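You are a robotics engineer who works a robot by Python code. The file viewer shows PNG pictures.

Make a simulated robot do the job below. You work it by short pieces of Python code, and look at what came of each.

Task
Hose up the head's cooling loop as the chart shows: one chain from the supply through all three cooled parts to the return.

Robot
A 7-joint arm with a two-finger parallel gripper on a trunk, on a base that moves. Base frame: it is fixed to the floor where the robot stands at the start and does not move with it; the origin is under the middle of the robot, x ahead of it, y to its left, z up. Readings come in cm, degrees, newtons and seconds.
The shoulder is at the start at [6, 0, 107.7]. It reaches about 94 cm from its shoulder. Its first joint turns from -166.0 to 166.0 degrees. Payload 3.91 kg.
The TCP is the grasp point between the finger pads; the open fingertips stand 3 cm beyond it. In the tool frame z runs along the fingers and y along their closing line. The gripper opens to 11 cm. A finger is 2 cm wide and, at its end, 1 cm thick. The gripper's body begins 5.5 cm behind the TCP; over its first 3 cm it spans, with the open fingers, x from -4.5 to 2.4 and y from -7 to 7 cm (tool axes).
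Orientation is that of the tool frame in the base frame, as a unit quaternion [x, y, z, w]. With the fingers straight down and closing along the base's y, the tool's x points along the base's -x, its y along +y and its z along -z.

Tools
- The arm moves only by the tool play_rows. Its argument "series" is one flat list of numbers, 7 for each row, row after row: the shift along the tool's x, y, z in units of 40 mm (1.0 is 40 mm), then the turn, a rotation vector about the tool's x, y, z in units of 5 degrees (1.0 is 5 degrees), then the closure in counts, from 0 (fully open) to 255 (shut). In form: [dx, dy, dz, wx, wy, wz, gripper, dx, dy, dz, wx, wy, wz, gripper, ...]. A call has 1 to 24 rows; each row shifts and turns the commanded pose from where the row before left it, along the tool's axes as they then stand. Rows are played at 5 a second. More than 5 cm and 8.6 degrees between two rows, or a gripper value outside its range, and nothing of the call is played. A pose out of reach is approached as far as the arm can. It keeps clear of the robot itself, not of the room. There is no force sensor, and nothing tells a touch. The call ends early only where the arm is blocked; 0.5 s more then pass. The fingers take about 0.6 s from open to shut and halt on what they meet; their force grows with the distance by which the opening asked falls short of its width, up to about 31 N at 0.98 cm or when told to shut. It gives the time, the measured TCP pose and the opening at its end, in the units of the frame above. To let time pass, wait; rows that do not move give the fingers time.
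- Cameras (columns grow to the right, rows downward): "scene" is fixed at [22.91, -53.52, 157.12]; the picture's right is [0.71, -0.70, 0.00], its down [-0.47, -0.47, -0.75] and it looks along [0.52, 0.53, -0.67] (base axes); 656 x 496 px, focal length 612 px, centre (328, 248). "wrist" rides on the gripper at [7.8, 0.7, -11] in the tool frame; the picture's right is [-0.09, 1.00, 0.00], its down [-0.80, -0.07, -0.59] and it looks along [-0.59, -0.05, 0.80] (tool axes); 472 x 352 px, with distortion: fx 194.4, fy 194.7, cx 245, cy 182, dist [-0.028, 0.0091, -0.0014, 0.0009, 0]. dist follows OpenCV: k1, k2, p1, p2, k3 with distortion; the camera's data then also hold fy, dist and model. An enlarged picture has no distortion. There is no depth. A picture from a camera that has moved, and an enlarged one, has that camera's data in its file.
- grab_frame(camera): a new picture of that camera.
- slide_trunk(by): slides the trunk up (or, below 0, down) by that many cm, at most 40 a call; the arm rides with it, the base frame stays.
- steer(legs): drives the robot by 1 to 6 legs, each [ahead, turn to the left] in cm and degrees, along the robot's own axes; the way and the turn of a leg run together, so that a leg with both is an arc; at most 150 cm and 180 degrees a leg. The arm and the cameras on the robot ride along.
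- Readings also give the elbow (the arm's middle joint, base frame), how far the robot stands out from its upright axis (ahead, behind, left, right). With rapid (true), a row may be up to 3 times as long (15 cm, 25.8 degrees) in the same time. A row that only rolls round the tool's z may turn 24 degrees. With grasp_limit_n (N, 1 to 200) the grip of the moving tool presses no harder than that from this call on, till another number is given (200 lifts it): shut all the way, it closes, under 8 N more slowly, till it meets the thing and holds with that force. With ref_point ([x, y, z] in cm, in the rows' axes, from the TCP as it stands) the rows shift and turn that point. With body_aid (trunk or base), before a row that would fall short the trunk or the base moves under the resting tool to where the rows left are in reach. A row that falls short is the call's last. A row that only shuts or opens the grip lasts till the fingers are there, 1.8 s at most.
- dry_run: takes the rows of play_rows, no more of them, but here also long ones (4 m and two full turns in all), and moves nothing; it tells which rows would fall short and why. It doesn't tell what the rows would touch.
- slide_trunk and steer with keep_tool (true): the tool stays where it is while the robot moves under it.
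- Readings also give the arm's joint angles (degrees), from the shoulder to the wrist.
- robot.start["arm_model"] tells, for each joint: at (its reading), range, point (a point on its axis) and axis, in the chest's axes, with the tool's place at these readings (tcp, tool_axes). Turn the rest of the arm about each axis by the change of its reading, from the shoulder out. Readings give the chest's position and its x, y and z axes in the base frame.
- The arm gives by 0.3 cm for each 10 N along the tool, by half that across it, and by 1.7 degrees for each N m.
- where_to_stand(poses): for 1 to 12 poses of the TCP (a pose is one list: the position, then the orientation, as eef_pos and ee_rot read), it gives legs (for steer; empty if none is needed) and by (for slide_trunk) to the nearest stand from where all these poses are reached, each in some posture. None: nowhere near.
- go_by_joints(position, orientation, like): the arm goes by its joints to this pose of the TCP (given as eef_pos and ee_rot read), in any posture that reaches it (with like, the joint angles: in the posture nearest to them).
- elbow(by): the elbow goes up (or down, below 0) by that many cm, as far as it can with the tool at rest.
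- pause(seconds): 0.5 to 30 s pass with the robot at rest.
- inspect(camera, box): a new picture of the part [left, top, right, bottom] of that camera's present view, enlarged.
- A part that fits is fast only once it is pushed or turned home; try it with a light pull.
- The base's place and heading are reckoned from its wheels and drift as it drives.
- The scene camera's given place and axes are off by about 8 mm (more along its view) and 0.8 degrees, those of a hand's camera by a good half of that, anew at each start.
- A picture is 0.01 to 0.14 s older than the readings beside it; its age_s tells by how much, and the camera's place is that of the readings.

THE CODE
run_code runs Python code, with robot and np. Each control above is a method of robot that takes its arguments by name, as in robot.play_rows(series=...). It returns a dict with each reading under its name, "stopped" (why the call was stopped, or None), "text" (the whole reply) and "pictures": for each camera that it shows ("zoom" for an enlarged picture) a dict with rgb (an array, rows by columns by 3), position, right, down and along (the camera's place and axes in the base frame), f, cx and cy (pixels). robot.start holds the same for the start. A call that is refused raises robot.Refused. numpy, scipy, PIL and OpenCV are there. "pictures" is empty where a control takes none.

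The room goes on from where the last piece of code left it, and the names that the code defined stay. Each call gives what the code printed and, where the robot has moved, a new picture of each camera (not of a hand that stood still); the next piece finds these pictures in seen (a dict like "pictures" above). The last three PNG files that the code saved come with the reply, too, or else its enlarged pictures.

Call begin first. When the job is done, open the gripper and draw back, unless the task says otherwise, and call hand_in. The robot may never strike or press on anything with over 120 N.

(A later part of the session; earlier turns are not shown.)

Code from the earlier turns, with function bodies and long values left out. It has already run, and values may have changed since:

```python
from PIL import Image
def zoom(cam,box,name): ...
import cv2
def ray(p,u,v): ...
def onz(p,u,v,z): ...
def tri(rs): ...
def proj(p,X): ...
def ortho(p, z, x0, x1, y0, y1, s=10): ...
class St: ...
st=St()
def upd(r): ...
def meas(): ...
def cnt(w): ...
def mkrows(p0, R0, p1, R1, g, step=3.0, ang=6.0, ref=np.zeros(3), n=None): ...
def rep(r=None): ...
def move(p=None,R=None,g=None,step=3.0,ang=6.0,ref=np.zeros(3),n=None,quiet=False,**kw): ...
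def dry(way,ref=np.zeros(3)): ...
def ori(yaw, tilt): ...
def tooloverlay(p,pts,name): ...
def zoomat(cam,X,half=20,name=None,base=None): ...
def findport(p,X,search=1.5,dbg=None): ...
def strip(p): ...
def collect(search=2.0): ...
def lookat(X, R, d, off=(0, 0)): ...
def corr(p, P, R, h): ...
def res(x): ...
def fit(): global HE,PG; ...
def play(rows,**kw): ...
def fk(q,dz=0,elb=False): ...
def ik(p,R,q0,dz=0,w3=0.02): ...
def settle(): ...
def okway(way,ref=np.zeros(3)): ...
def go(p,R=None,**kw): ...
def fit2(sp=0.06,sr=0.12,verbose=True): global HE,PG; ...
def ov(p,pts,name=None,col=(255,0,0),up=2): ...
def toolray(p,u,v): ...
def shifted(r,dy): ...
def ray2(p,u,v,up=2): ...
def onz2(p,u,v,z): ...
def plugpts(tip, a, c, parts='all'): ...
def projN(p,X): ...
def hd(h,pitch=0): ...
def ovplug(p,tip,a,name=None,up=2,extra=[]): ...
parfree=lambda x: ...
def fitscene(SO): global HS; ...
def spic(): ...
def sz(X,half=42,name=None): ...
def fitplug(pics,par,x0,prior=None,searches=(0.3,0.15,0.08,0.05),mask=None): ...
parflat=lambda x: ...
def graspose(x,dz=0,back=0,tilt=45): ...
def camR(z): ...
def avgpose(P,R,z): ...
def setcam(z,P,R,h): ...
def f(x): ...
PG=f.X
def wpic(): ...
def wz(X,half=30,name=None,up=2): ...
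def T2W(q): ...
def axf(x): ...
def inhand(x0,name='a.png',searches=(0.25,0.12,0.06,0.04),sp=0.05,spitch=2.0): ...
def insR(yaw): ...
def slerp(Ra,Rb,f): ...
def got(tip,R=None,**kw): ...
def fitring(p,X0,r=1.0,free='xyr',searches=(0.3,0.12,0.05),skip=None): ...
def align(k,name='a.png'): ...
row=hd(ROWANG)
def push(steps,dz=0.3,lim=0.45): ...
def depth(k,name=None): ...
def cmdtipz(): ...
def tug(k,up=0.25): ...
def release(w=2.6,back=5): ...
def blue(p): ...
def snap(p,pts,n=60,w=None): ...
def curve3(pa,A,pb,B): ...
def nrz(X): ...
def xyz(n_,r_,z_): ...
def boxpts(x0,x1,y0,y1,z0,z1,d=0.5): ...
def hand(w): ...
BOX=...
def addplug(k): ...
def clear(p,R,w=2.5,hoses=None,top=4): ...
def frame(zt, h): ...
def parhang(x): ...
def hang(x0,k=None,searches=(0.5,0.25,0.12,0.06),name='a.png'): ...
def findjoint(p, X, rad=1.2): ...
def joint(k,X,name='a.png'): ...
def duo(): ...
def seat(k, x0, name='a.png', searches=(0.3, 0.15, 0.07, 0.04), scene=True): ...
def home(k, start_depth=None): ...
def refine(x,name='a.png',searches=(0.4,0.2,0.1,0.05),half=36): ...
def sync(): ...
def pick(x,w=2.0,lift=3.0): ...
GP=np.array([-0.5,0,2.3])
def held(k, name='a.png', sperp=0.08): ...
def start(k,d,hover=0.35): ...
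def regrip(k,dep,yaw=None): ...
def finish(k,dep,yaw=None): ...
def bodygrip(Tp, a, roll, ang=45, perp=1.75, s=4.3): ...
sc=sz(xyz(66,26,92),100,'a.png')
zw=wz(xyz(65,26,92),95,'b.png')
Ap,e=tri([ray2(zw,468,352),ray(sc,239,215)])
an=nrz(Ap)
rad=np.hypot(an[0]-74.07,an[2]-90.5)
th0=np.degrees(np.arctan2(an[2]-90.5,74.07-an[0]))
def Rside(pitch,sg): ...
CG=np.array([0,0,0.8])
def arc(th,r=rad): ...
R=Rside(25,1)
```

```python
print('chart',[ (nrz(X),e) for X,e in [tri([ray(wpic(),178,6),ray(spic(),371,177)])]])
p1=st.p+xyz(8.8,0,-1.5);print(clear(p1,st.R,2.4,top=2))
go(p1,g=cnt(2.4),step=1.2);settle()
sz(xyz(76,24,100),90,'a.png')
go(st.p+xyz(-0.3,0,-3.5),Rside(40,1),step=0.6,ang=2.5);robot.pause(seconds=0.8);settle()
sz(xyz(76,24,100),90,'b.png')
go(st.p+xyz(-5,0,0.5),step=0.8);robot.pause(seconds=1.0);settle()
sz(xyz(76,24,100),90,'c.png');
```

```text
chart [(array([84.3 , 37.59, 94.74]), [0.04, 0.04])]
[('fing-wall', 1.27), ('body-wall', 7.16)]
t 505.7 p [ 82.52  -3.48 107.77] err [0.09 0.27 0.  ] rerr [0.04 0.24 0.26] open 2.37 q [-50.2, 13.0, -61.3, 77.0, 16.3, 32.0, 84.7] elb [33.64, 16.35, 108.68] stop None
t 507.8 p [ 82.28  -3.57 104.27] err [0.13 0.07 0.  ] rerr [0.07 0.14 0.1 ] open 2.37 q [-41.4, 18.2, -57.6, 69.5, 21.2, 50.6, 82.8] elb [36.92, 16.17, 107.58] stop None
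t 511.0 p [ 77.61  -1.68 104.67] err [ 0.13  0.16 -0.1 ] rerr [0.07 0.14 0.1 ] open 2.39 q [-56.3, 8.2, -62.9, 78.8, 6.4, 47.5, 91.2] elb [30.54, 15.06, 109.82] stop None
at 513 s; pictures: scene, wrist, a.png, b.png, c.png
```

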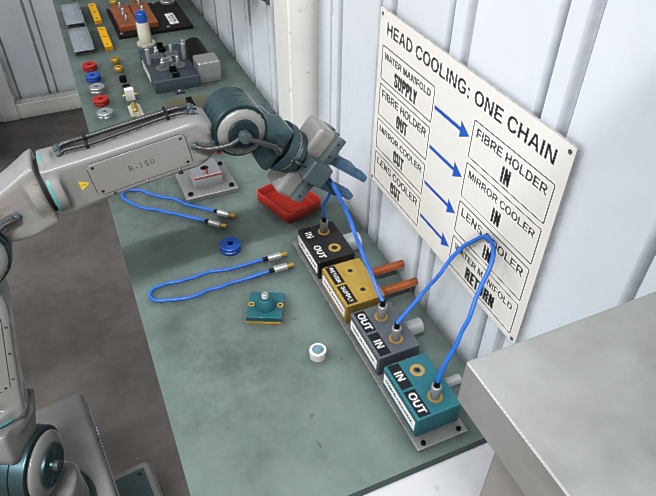

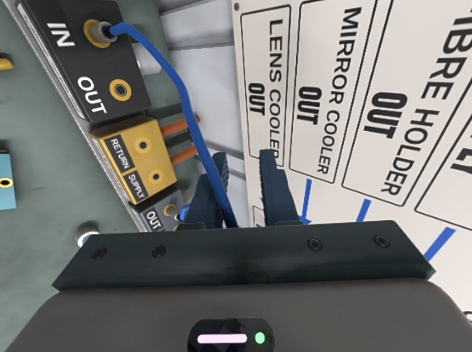

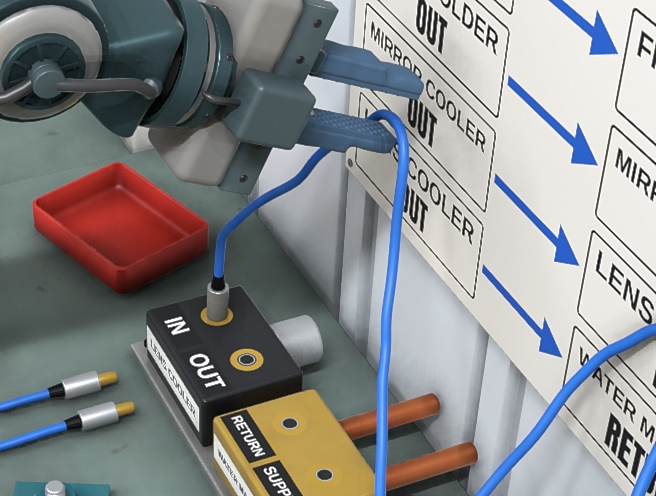

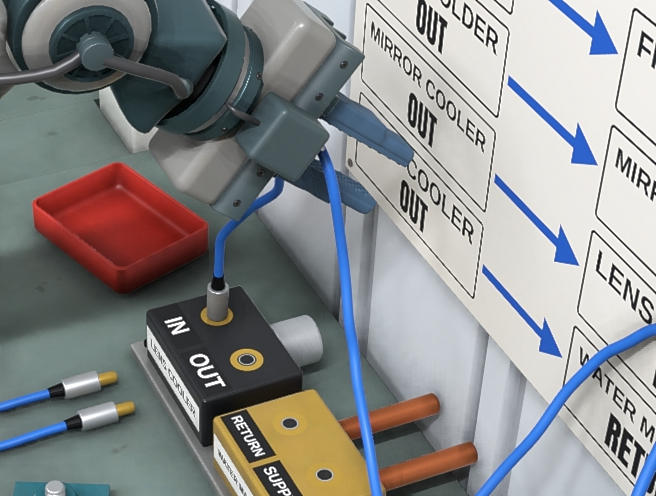

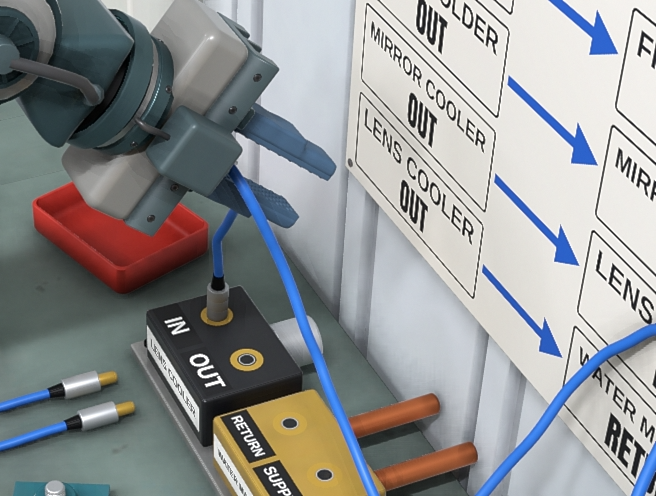

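```python
BOX['wall']=(84,90,-50,60,0,200)
go(xyz(64,26,101),Rside(35,1),ref=CG,step=1.2,g=cnt(3.5))
go(xyz(53,26,99.5),ref=CG,step=1.2);settle()
sz(xyz(66,26,92),100,'a.png')
go(xyz(52,36,103),slerp(st.R,ori(-50,45),0.5),ref=GP)
go(xyz(58,44,99),ori(-50,45),ref=GP,g=cnt(2.3));sync()
st.ih=np.array([1.80,0,4.28,45,0]);st.tip=st.ih[:3].copy();st.ax=axf(st.ih)
for yw in (-50,-80,-110):
    R=ori(yw,45);print(yw,clear(PG['LI']-[0,0,1.33]-R.apply(st.tip),R,1.3,top=4))
print(okway([(PG['LI']+[0,0,-1.33],ori(-50,45)),(PG['LI']+[0,0,-1.33],ori(-110,45))],st.tip))
got(PG['LI']+[0,0,1.5]-hd(-50)*4,ori(-50,45));settle()
sz(xyz(70,30,92),80,'b.png');
```

```text
t 514.8 p [ 68.67   1.65 101.46] err [0.21 0.11 0.  ] rerr [0.14 0.08 0.14] open 3.48 q [-61.0, -19.3, -40.6, 104.1, -45.8, 44.4, 132.5] elb [17.92, 4.03, 109.14] stop None
t 517.2 p [58.34  5.56 99.86] err [ 0.15  0.07 -0.1 ] rerr [0.14 0.08 0.14] open 3.48 q [-52.3, -33.6, -20.8, 118.1, -52.1, 54.2, 143.1] elb [9.79, 0.55, 105.68] stop None
t 519.6 p [ 60.02  16.32 104.5 ] err [-0.04  0.06  0.13] rerr [0.35 0.19 0.06] open 3.48 q [-62.5, -17.3, -16.0, 97.5, -45.4, 78.6, 112.7] elb [18.6, 6.32, 109.56] stop None
t 521.5 p [ 68.77  21.87 100.32] err [0.12 0.1  0.05] rerr [ 0.19  0.16 -0.03] open 2.29 q [-61.4, 4.7, -19.7, 83.5, -42.2, 82.6, 79.5] elb [28.59, 16.5, 109.86] stop None
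-50 [('fing-plugLI', -0.19), ('fing-blkLO', 0.28), ('fing-plate', 4.46), ('cam-puck', 5.0)]
-80 [('fing-plugLI', -0.21), ('fing-blkLO', 0.28), ('cam-tray', 4.4), ('fing-plate', 4.46)]
-110 [('body-pillar', -0.63), ('fing-plugLI', -0.06), ('fing-blkLO', 0.28), ('body-wall', 4.01)]
True
t 523.6 p [78.11 11.11 92.95] err [-0.07  0.14  0.07] rerr [-0.11  0.02 -0.11] open 2.29 q [-47.3, 12.9, -26.0, 86.4, -36.9, 61.0, 71.0] elb [34.02, 17.86, 108.63] stop None
at 524 s; pictures: scene, wrist, a.png, b.png
```

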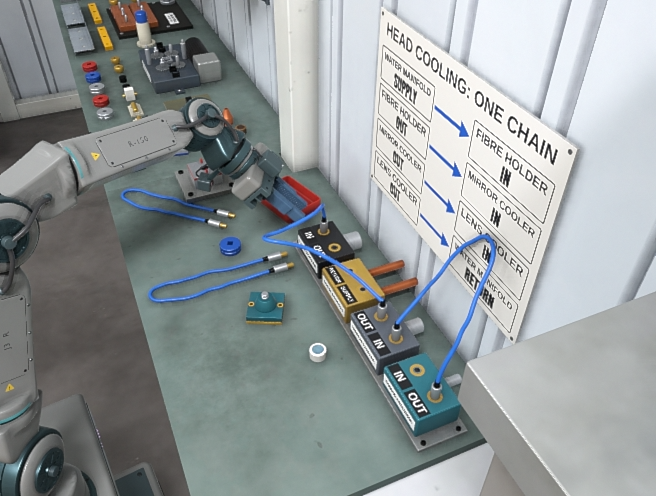

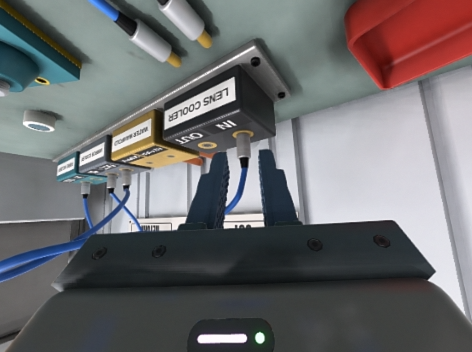

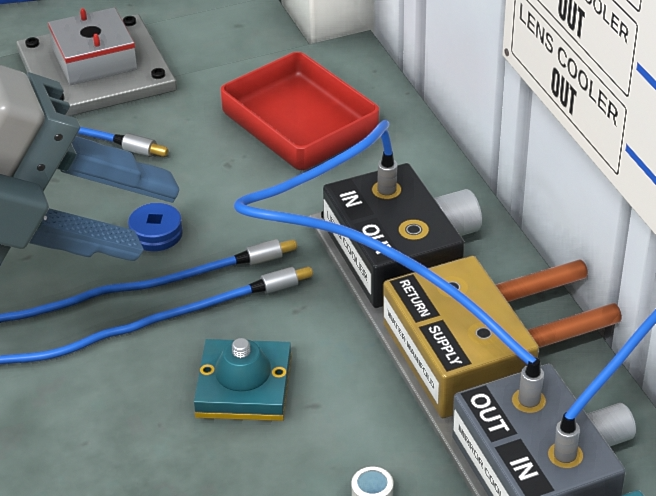

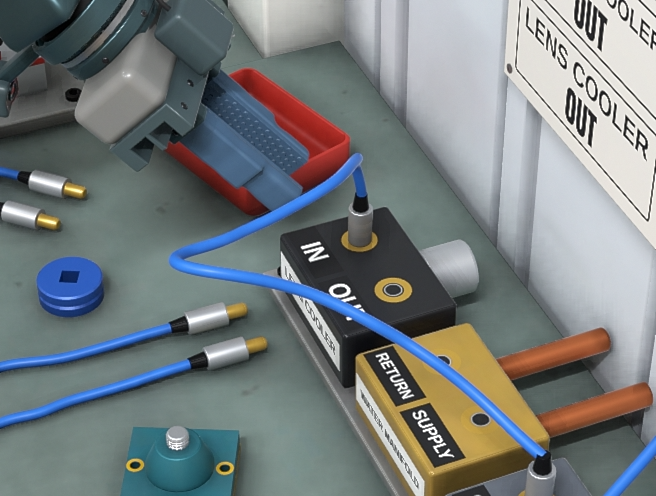

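```python
import inspect as _i
print(BOX)
Image.fromarray(cv2.resize(spic()['rgb'],None,fx=2,fy=2,interpolation=cv2.INTER_CUBIC)).save('a.png')
Image.fromarray(cv2.resize(wpic()['rgb'],None,fx=2,fy=2,interpolation=cv2.INTER_CUBIC)).save('b.png')
z=sz(xyz(66,24,88),110,'c.png')
rep()
```

```text
{'bench': (40, 84, -9.2, 200, 70, 82.2), 'plate': (68.6, 78, -7.3, 38.8, 80, 82.9), 'cab': (52, 100, -80, -13.5, 0, 95.5), 'cab2': (58, 100, -80, -17, 95, 135), 'wall': (84, 90, -50, 60, 0, 200), 'pillar': (76, 100, 59, 72, 0, 200), 'lens': (62, 64.7, 12, 14.7, 82, 84.2), 'teal': (55.5, 63.4, 21.6, 29.6, 82, 84), 'tealtop': (57.5, 61.3, 23.6, 27.4, 82, 86.6), 'puck': (56.3, 60.6, 40.6, 44.9, 82, 84.2), 'tray': (67.8, 78.8, 45.5, 57.4, 82, 84.8), 'mount': (54.4, 65.8, 60, 71, 82, 83.3), 'mounttop': (56.5, 63.5, 62, 69, 82, 88), 'blkFO': (69.8, 76.6, np.float64(-5.293922076433943), np.float64(4.306077923566057), 82, 87.08), 'blkMI': (69.8, 76.6, np.float64(5.906077923566058), np.float64(15.506077923566057), 82, 87.08), 'blkSU': (69.8, 76.6, np.float64(17.106077923566055), np.float64(26.706077923566056), 82, 87.08), 'blkLO': (69.8, 76.6, np.float64(28.306077923566054), np.float64(37.90607792356605), 82, 87.08), 'plugFO': (np.float64(73.36570187052767), np.float64(74.76570187052768), np.float64(-3.593922076433943), np.float64(-2.1939220764339433), 87, 91), 'plugMI': (np.float64(73.36570187052769), np.float64(74.76570187052769), np.float64(7.606077923566061), np.float64(9.00607792356606), 87, 91), 'plugLI': (np.float64(73.36570187052767), np.float64(74.76570187052768), np.float64(34.80607792356606), np.float64(36.20607792356606), 87, 91), 'plugsB': (62, 68.5, 31.5, 37, 82, 83.7), 'plugMO': (np.float64(73.36570187052769), np.float64(74.76570187052769), np.float64(12.406077923566059), np.float64(13.806077923566058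), 87, 91)}
t 524.1 p [78.09 11.14 92.96] err [-0.09  0.17  0.08] rerr [-0.18 -0.12 -0.14] open 2.29 q [-47.3, 12.9, -26.0, 86.5, -37.0, 61.0, 71.1] elb [34.02, 17.86, 108.63] stop None
at 524 s; pictures: a.png, b.png, c.png
```

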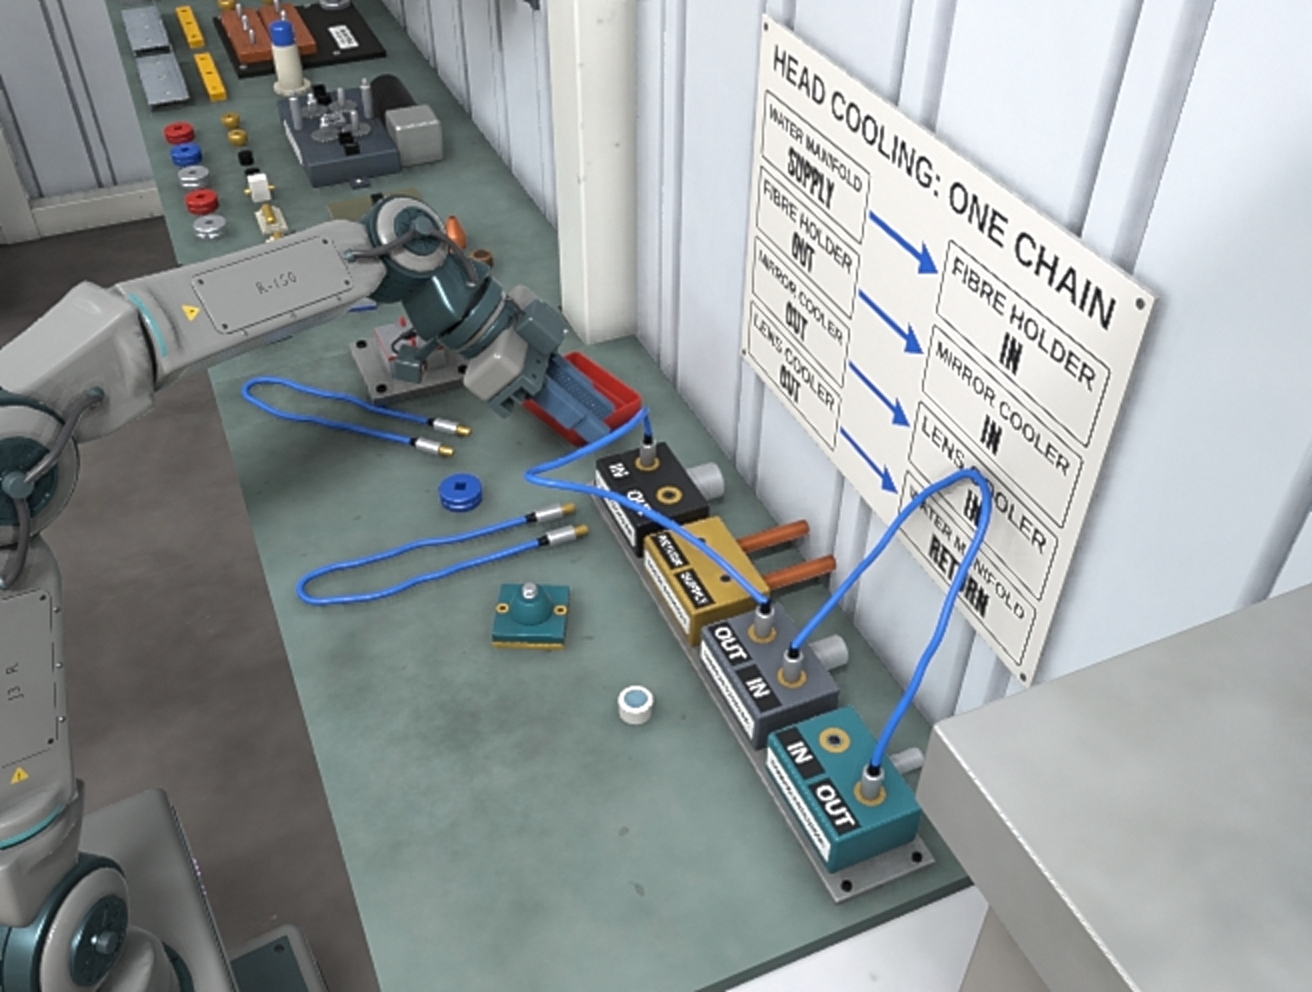

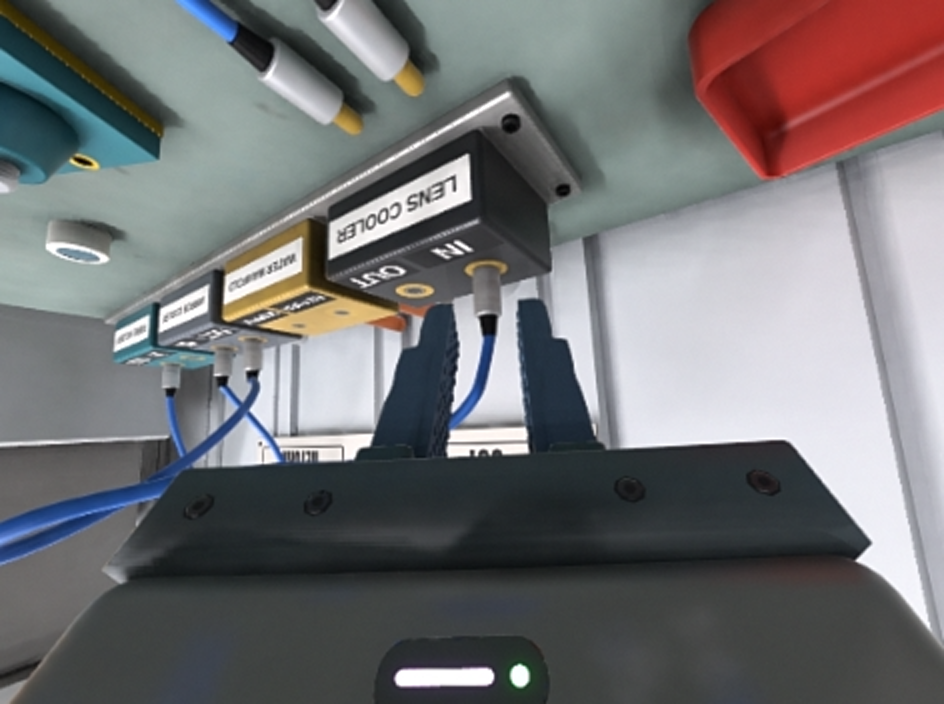

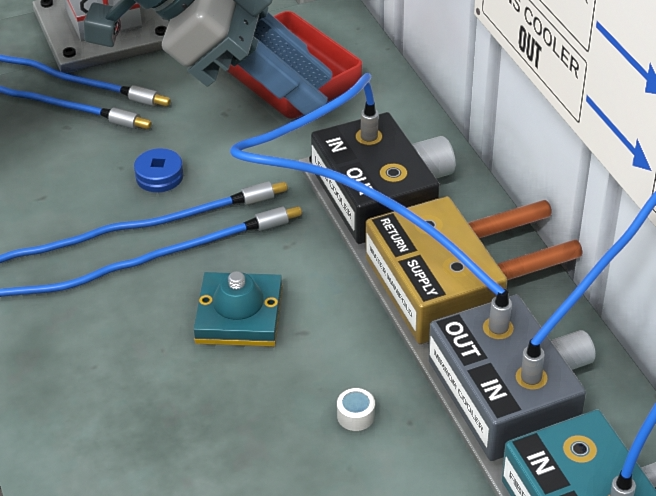

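```python
sync()
st.ih=np.array([1.80,0,4.28,45,0]);st.tip=st.ih[:3].copy();st.ax=axf(st.ih)
k='LI';Tp=PG[k]+[0,0,-1.35]
for yw in (-50,-70,-85,-100):
    R=ori(yw,45);print(yw,clear(Tp-R.apply(st.tip),R,2.3,top=6))
got(Tp,ori(-50,45),step=0.8,ang=2,quiet=True);settle()
z=wz(PG[k]+[0,0,1.2],36,'a.png');x,e=fitring(z,PG[k],1.05,'xy');d=x[:3]-[0,0,1.35]-T2W(st.tip);print('fix',nrz(d),round(e,3), st.R.inv().apply(d))
z=sz(xyz(66,24,90),110,'c.png')
rep()
```

```text
-50 [('fing-plugLI', 0.2), ('fing-blkLO', 0.26), ('fing-plate', 4.44), ('cam-puck', 4.98), ('fing-bench', 5.14), ('body-plugLI', 5.39)]
-70 [('fing-plugLI', 0.16), ('fing-blkLO', 0.26), ('fing-plate', 4.44), ('cam-tray', 5.12), ('fing-bench', 5.14), ('fing-plugsB', 5.17)]
-85 [('fing-plugLI', 0.21), ('fing-blkLO', 0.26), ('cam-tray', 4.38), ('fing-plate', 4.44), ('fing-plugsB', 5.03), ('fing-bench', 5.14)]
-100 [('fing-blkLO', 0.26), ('fing-plugLI', 0.33), ('body-pillar', 0.99), ('cam-tray', 4.38), ('fing-plate', 4.44), ('body-wall', 4.8)]
fix [-0.05  0.17  0.08] 0.004 [ 0.03  0.13 -0.14]
t 526.9 p [80.58  7.81 89.92] err [-0.17 -0.1  -0.11] rerr [-0.16 -0.08 -0.1 ] open 2.29 q [-44.9, 16.8, -29.8, 86.7, -33.6, 54.2, 68.0] elb [36.19, 18.25, 107.71] stop None
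at 527 s; pictures: scene, wrist, a.png, c.png
```

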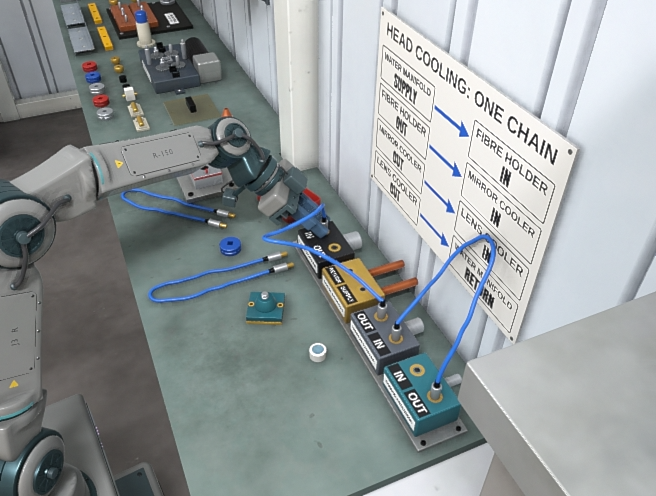

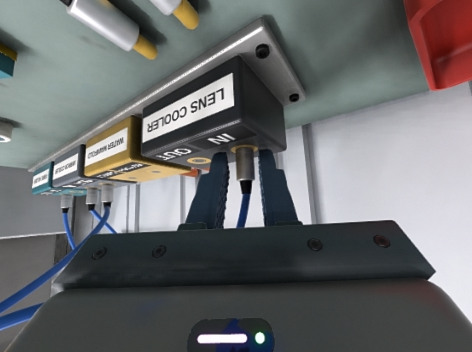

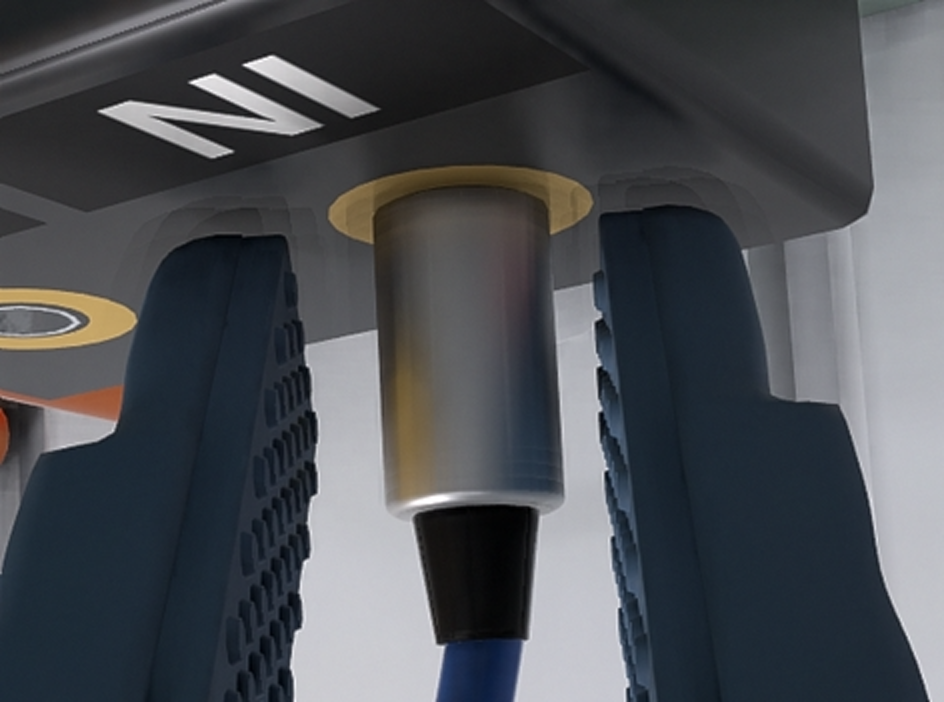

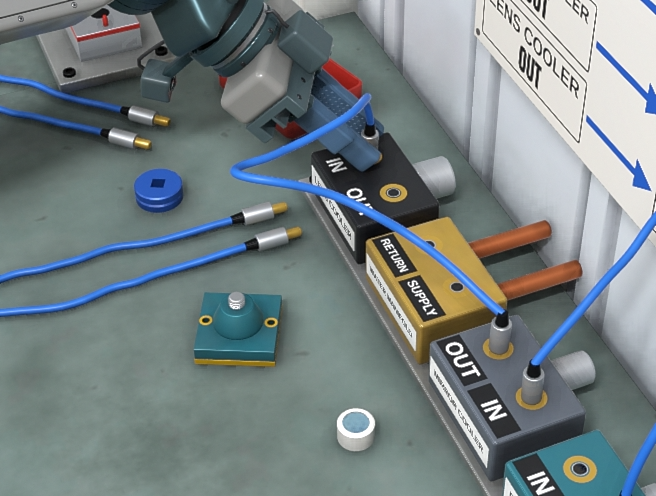

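```python
yv=st.R.apply([0,1,0]);move(st.p+0.17*yv,quiet=True)
move(g=255,grasp_limit_n=12);settle()
z0=sz(xyz(66,24,90),110,'a.png')
T0=st.p+st.R.apply(st.tip)
got(T0,ori(-70,45),ang=2.5);settle();wpic();rep()
z1=sz(xyz(66,24,90),110,'b.png')
z=wz(PG[k]+[0,0,1.2],36,'c.png')
```

```text
t 529.0 p [80.96  7.84 90.02] err [ 0.08 -0.18 -0.01] rerr [-0.06  0.39 -0.17] open 1.33 q [-44.5, 17.3, -29.6, 85.9, -32.9, 54.9, 67.2] elb [36.39, 18.38, 107.83] stop None
t 531.3 p [81.4   8.11 90.15] err [-0.   -0.21  0.12] rerr [0.07 0.52 0.16] open 1.32 q [-44.9, 26.6, -32.3, 73.4, -30.1, 71.3, 79.0] elb [41.2, 21.11, 104.74] stop None
t 531.8 p [81.4   8.12 90.15] err [-0.   -0.2   0.12] rerr [0.25 0.52 0.08] open 1.32 q [-45.0, 26.7, -32.4, 73.4, -30.2, 71.4, 79.1] elb [41.43, 21.27, 104.64] stop None
at 532 s; pictures: scene, wrist, a.png, b.png, c.png
```

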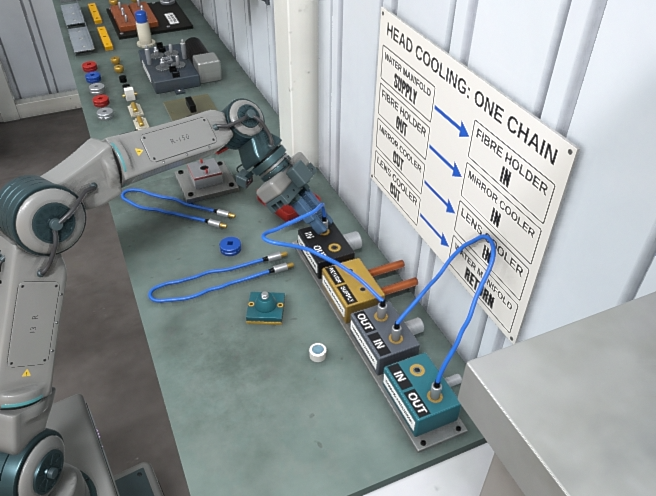

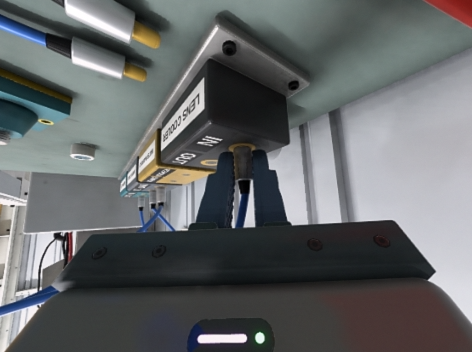

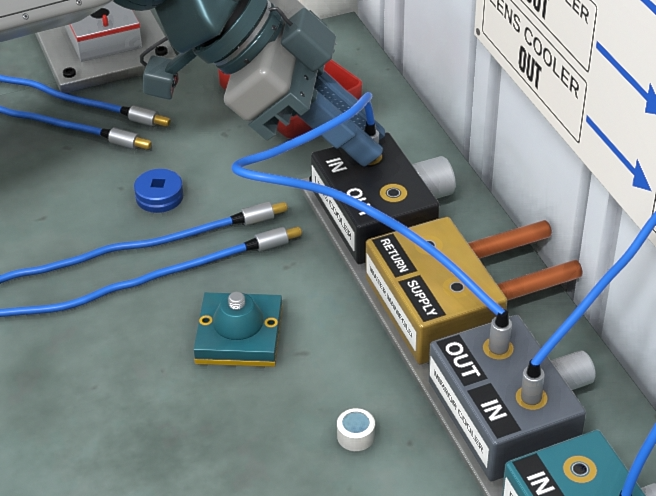

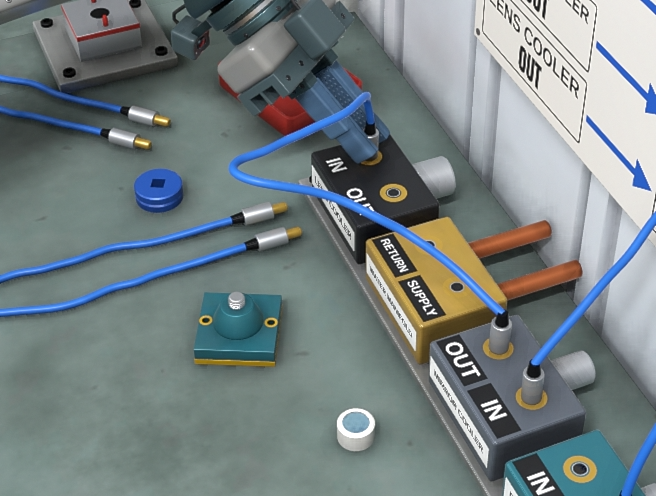

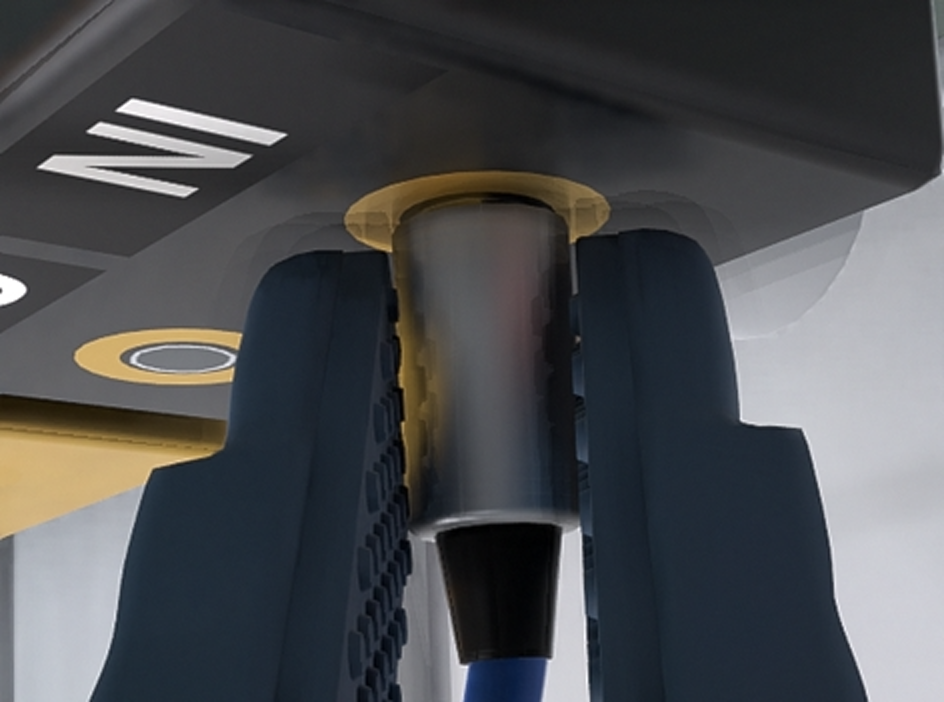

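```python
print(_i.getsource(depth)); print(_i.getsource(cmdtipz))
print('depth',depth('LI','a.png'))
move(st.p+[0,0,-0.2],quiet=True);settle();print('depth',depth('LI','b.png'));rep()
z1=sz(xyz(66,24,90),110,'c.png')
```

```text
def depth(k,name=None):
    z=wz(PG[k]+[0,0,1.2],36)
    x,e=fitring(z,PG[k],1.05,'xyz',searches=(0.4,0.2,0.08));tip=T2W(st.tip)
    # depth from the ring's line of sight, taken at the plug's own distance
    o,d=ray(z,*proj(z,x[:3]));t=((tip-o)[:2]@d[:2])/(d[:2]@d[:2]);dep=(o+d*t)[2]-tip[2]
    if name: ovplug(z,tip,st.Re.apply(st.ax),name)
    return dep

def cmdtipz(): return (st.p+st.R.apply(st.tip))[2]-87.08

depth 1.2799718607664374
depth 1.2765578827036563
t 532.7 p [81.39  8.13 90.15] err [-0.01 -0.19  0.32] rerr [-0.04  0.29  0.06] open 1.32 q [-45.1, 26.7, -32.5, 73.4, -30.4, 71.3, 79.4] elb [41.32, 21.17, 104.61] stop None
at 533 s; pictures: scene, wrist, a.png, b.png, c.png
```

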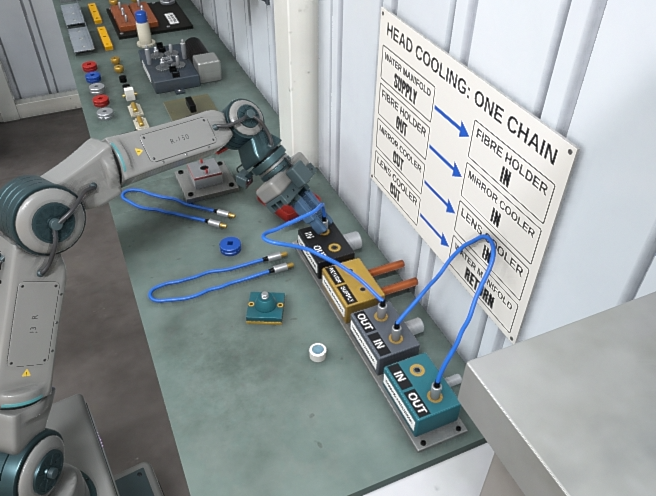

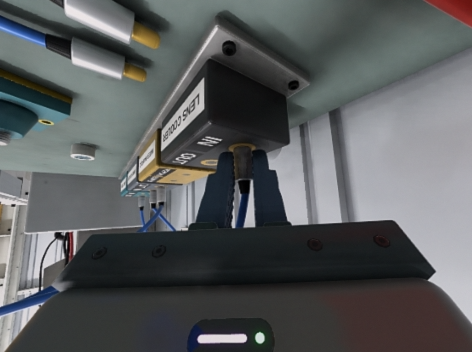

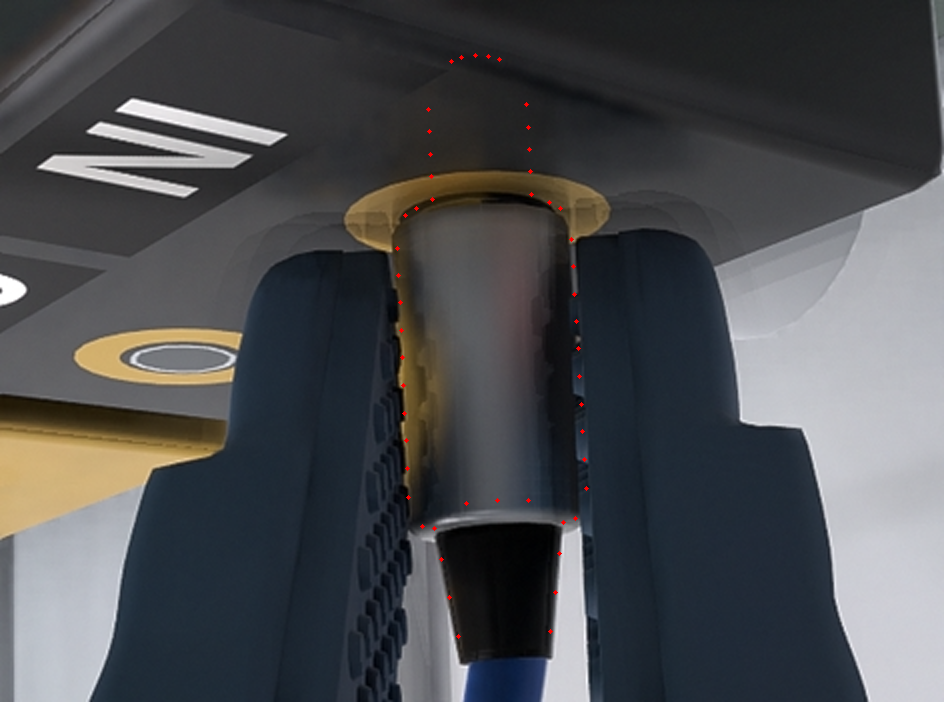

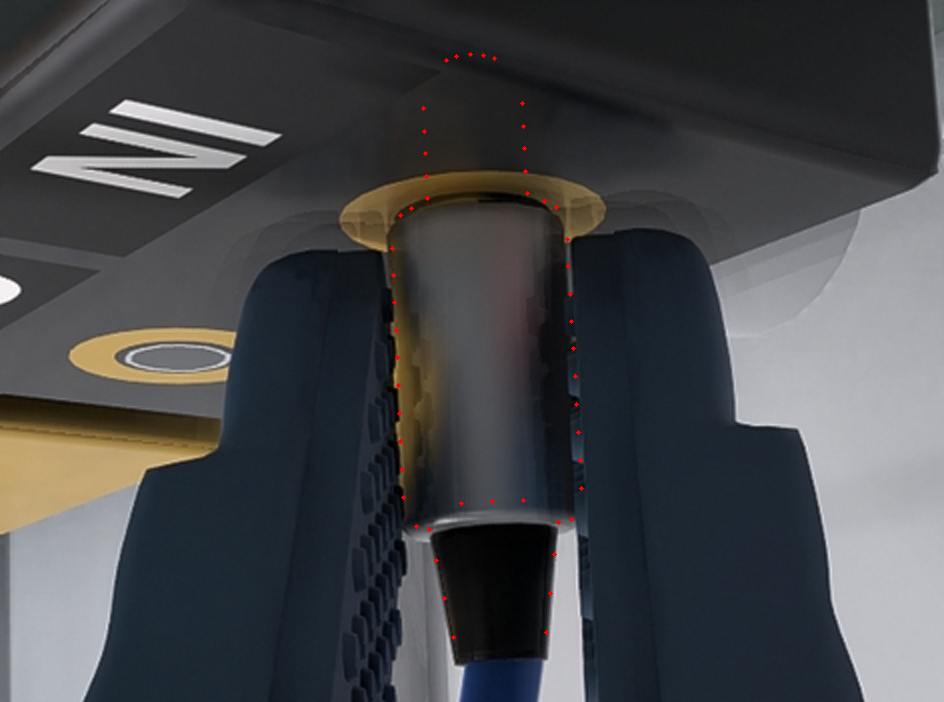

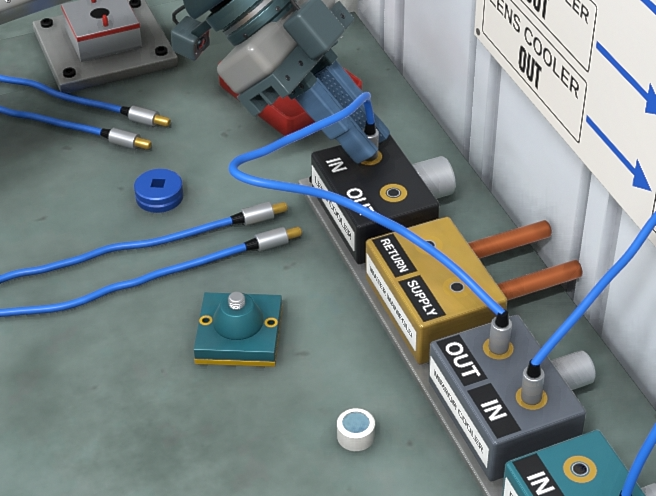

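```python
move(st.p+[0,0,0.12],quiet=True)
T0=st.p+st.R.apply(st.tip)
got(T0+[-0.03,0.05,0],ori(-95,45),ang=2.5);settle();wpic();rep()
z1=sz(xyz(66,24,90),110,'b.png')
print('depth',depth('LI','c.png'))
```

```text
t 535.5 p [82.02  8.24 90.17] err [-0.11 -0.23  0.22] rerr [-0.36  0.15  0.03] open 1.32 q [-39.7, 40.7, -35.3, 51.4, -23.2, 94.7, 89.8] elb [48.81, 22.25, 99.27] stop None
t 536.0 p [82.02  8.24 90.17] err [-0.11 -0.23  0.22] rerr [-0.43  0.23  0.  ] open 1.32 q [-39.7, 40.8, -35.3, 51.3, -23.2, 94.8, 89.8] elb [48.81, 22.25, 99.27] stop None
depth 1.2530364885426764
at 536 s; pictures: scene, wrist, b.png, c.png
```

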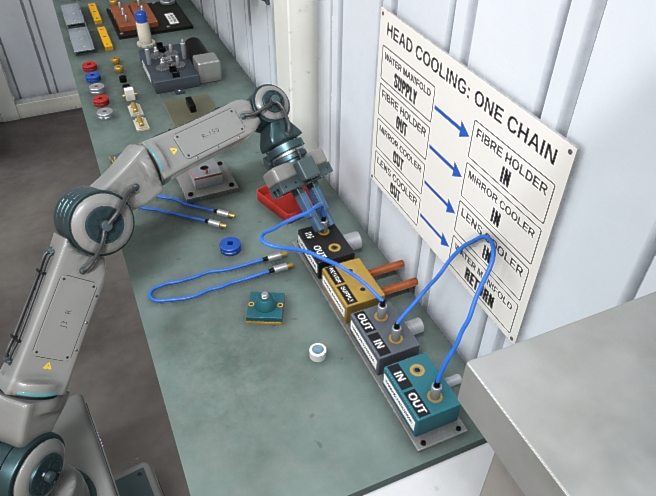

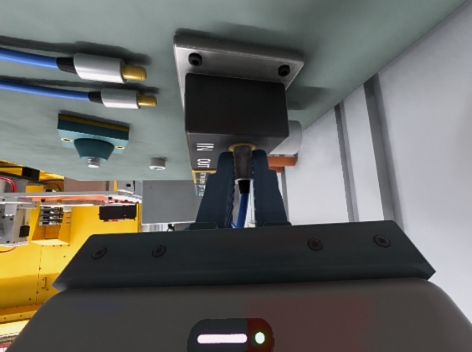

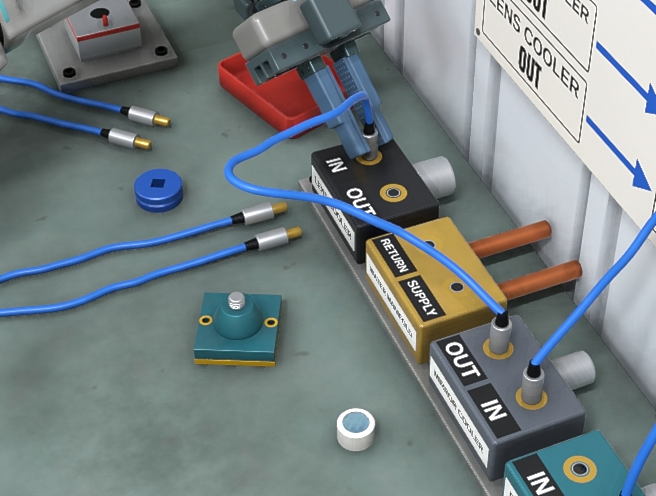

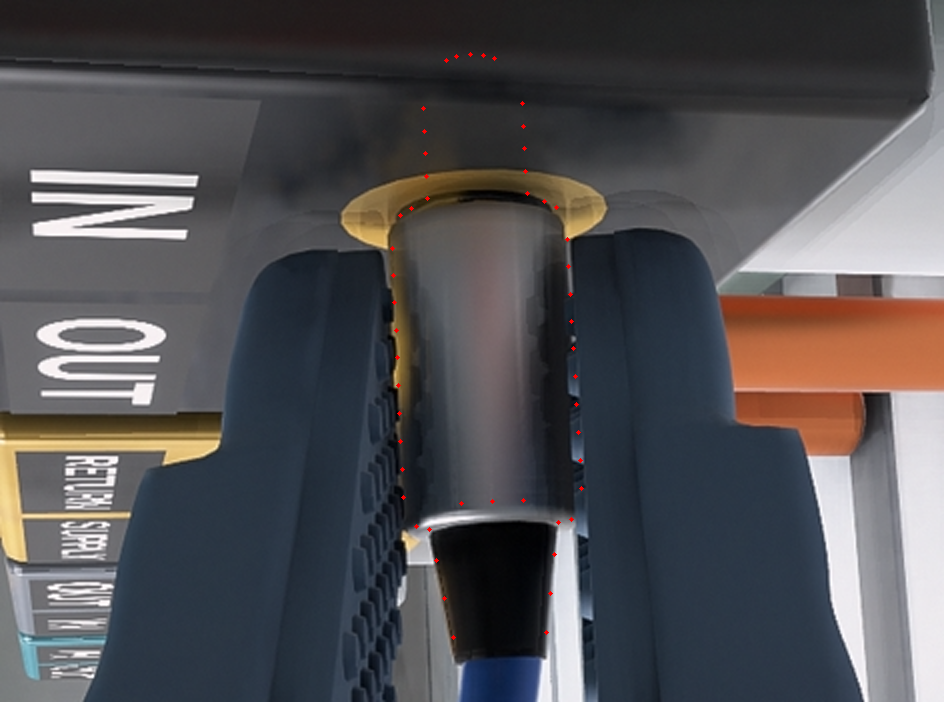

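```python
def ratchet(k,y0,y1):
    T0=st.Pe+st.Re.apply(st.tip);T0[2]=st.p[2]+st.R.apply(st.tip)[2]
    move(g=cnt(2.3),quiet=True)
    got(T0+[0,0,0.1],ori(y0,45),ang=5,quiet=True);settle()
    z=wz(PG[k]+[0,0,1.2],36);x,e=fitring(z,PG[k],1.05,'xy');d=x[:3]-[0,0,1.3]-T2W(st.tip);print('fix',nrz(d),round(e,3))
    yv=st.R.apply([0,1,0])
    if e<0.02 and np.linalg.norm(d)<0.6: move(st.p+(d@yv)*yv+[0,0,d[2]],quiet=True)
    move(g=255,grasp_limit_n=12,quiet=True);settle()
    T0=st.p+st.R.apply(st.tip)
    got(T0+[0,0,-0.1],ori(y1,45),ang=3,quiet=True);settle();wpic();rep()
    print('depth',depth(k,'c.png'))
ratchet('LI',-47,-96)
z1=sz(xyz(66,24,90),110,'b.png')
```

```text
fix [-0.3   0.3  -0.01] 0.004
t 546.2 p [82.09  8.15 90.01] err [-0.09 -0.15  0.07] rerr [-0.3   0.42 -0.22] open 1.31 q [-38.7, 41.7, -35.1, 49.5, -22.8, 96.5, 90.0] elb [49.12, 22.27, 98.3] stop None
depth 1.2300827583285212
at 546 s; pictures: scene, wrist, c.png, b.png
```

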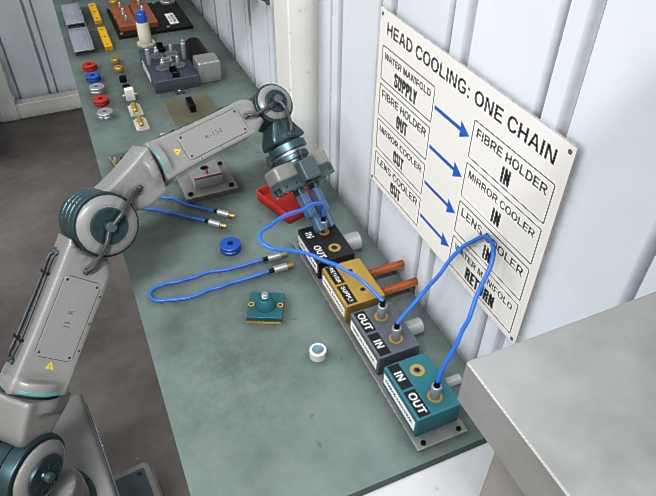

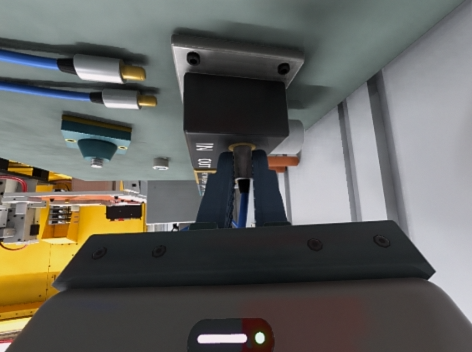

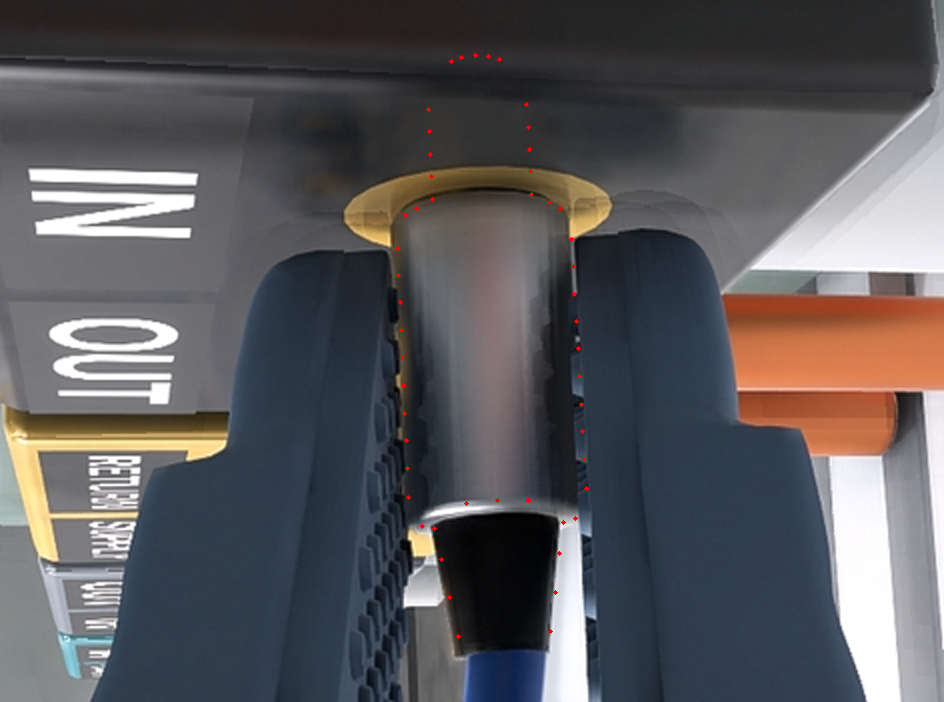

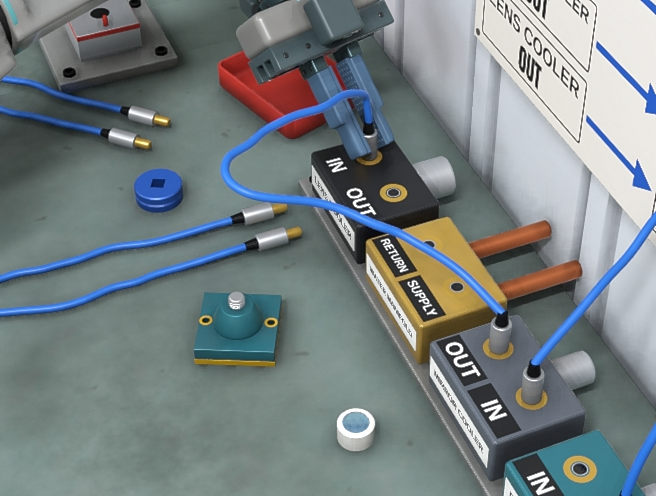

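```python
ratchet('LI',-47,-96)
z1=sz(xyz(66,24,90),110,'b.png')
```

```text
fix [-0.2   0.4  -0.02] 0.003
t 556.4 p [82.19  7.9  89.97] err [-0.12 -0.3   0.05] rerr [-0.36  0.65 -0.31] open 1.3 q [-38.4, 41.8, -34.9, 49.5, -23.0, 96.5, 89.9] elb [49.49, 22.14, 98.55] stop None
depth 1.2215043714821832
at 556 s; pictures: scene, wrist, c.png, b.png
```

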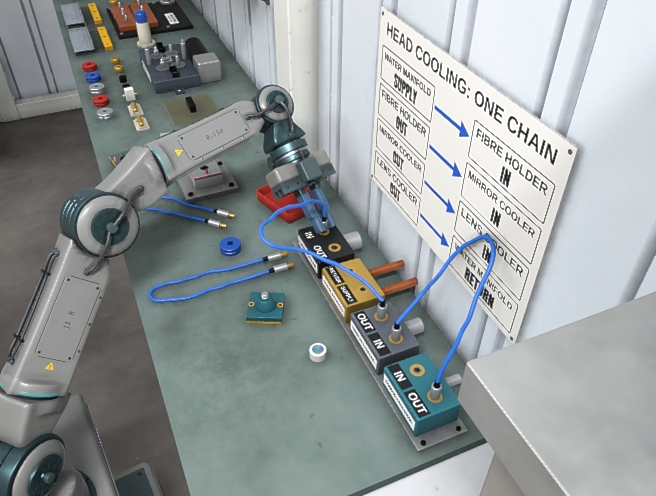

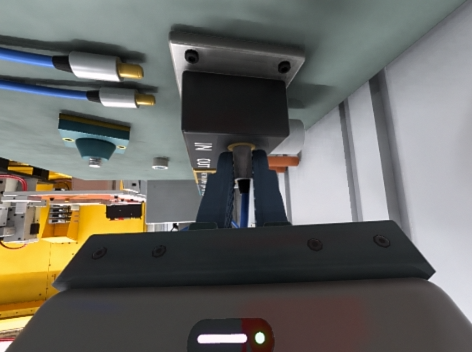

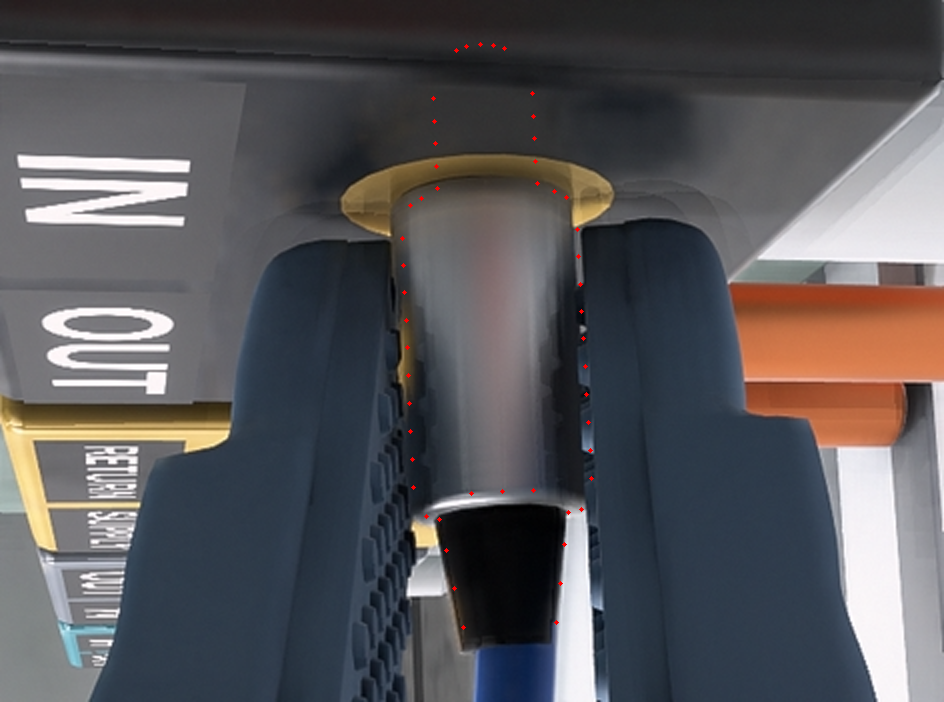

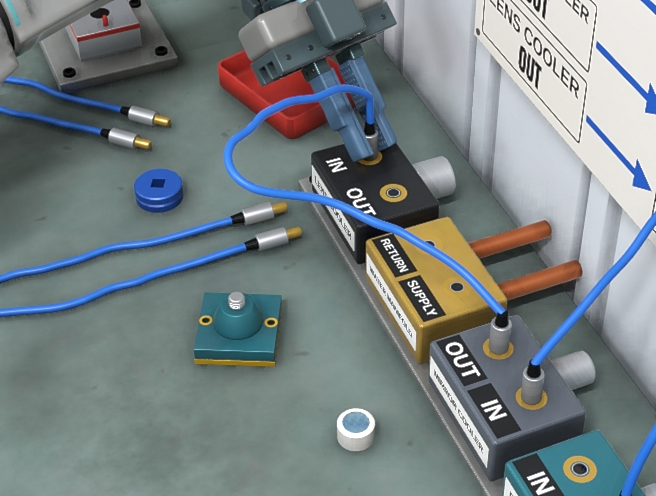

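```python
ratchet('LI',-47,-92)
z1=sz(xyz(66,24,90),110,'b.png')
move(st.p+[0,0,-0.3],quiet=True,grasp_limit_n=200);settle();print('depth',depth('LI','c.png'));rep()
move(st.p+[0,0,0.25],quiet=True)
release(2.6,4)
seat('LI',[1.3,0,0],'a.png')
```

```text
fix [-0.24  0.64 -0.03] 0.005
t 565.4 p [81.92  7.62 89.97] err [-0.06 -0.23  0.05] rerr [-0.07  0.39 -0.44] open 1.33 q [-39.5, 38.8, -34.2, 54.4, -24.3, 91.7, 88.6] elb [47.68, 22.18, 100.06] stop None
depth 1.1085923046096298
depth 1.1128105276185352
t 566.4 p [81.91  7.63 89.96] err [-0.07 -0.22  0.34] rerr [ 0.04  0.43 -0.55] open 1.25 q [-39.5, 38.9, -34.3, 54.4, -24.3, 91.8, 88.6] elb [47.85, 21.78, 99.94] stop None
t 568.6 p [82.09 10.24 93.38] err [ 0.01 -0.44  0.18] rerr [-0.18  0.18  0.09] open 2.57 q [-39.6, 40.7, -34.0, 45.1, -24.1, 98.7, 86.1] elb [48.65, 22.11, 99.02] stop None
LI depth 1.27 lean [-1.51  3.26] off [ 0.02 -0.01] e 0.005 err [ 0.17 -0.48  0.11]
at 569 s; pictures: scene, wrist, b.png, c.png, a.png
```

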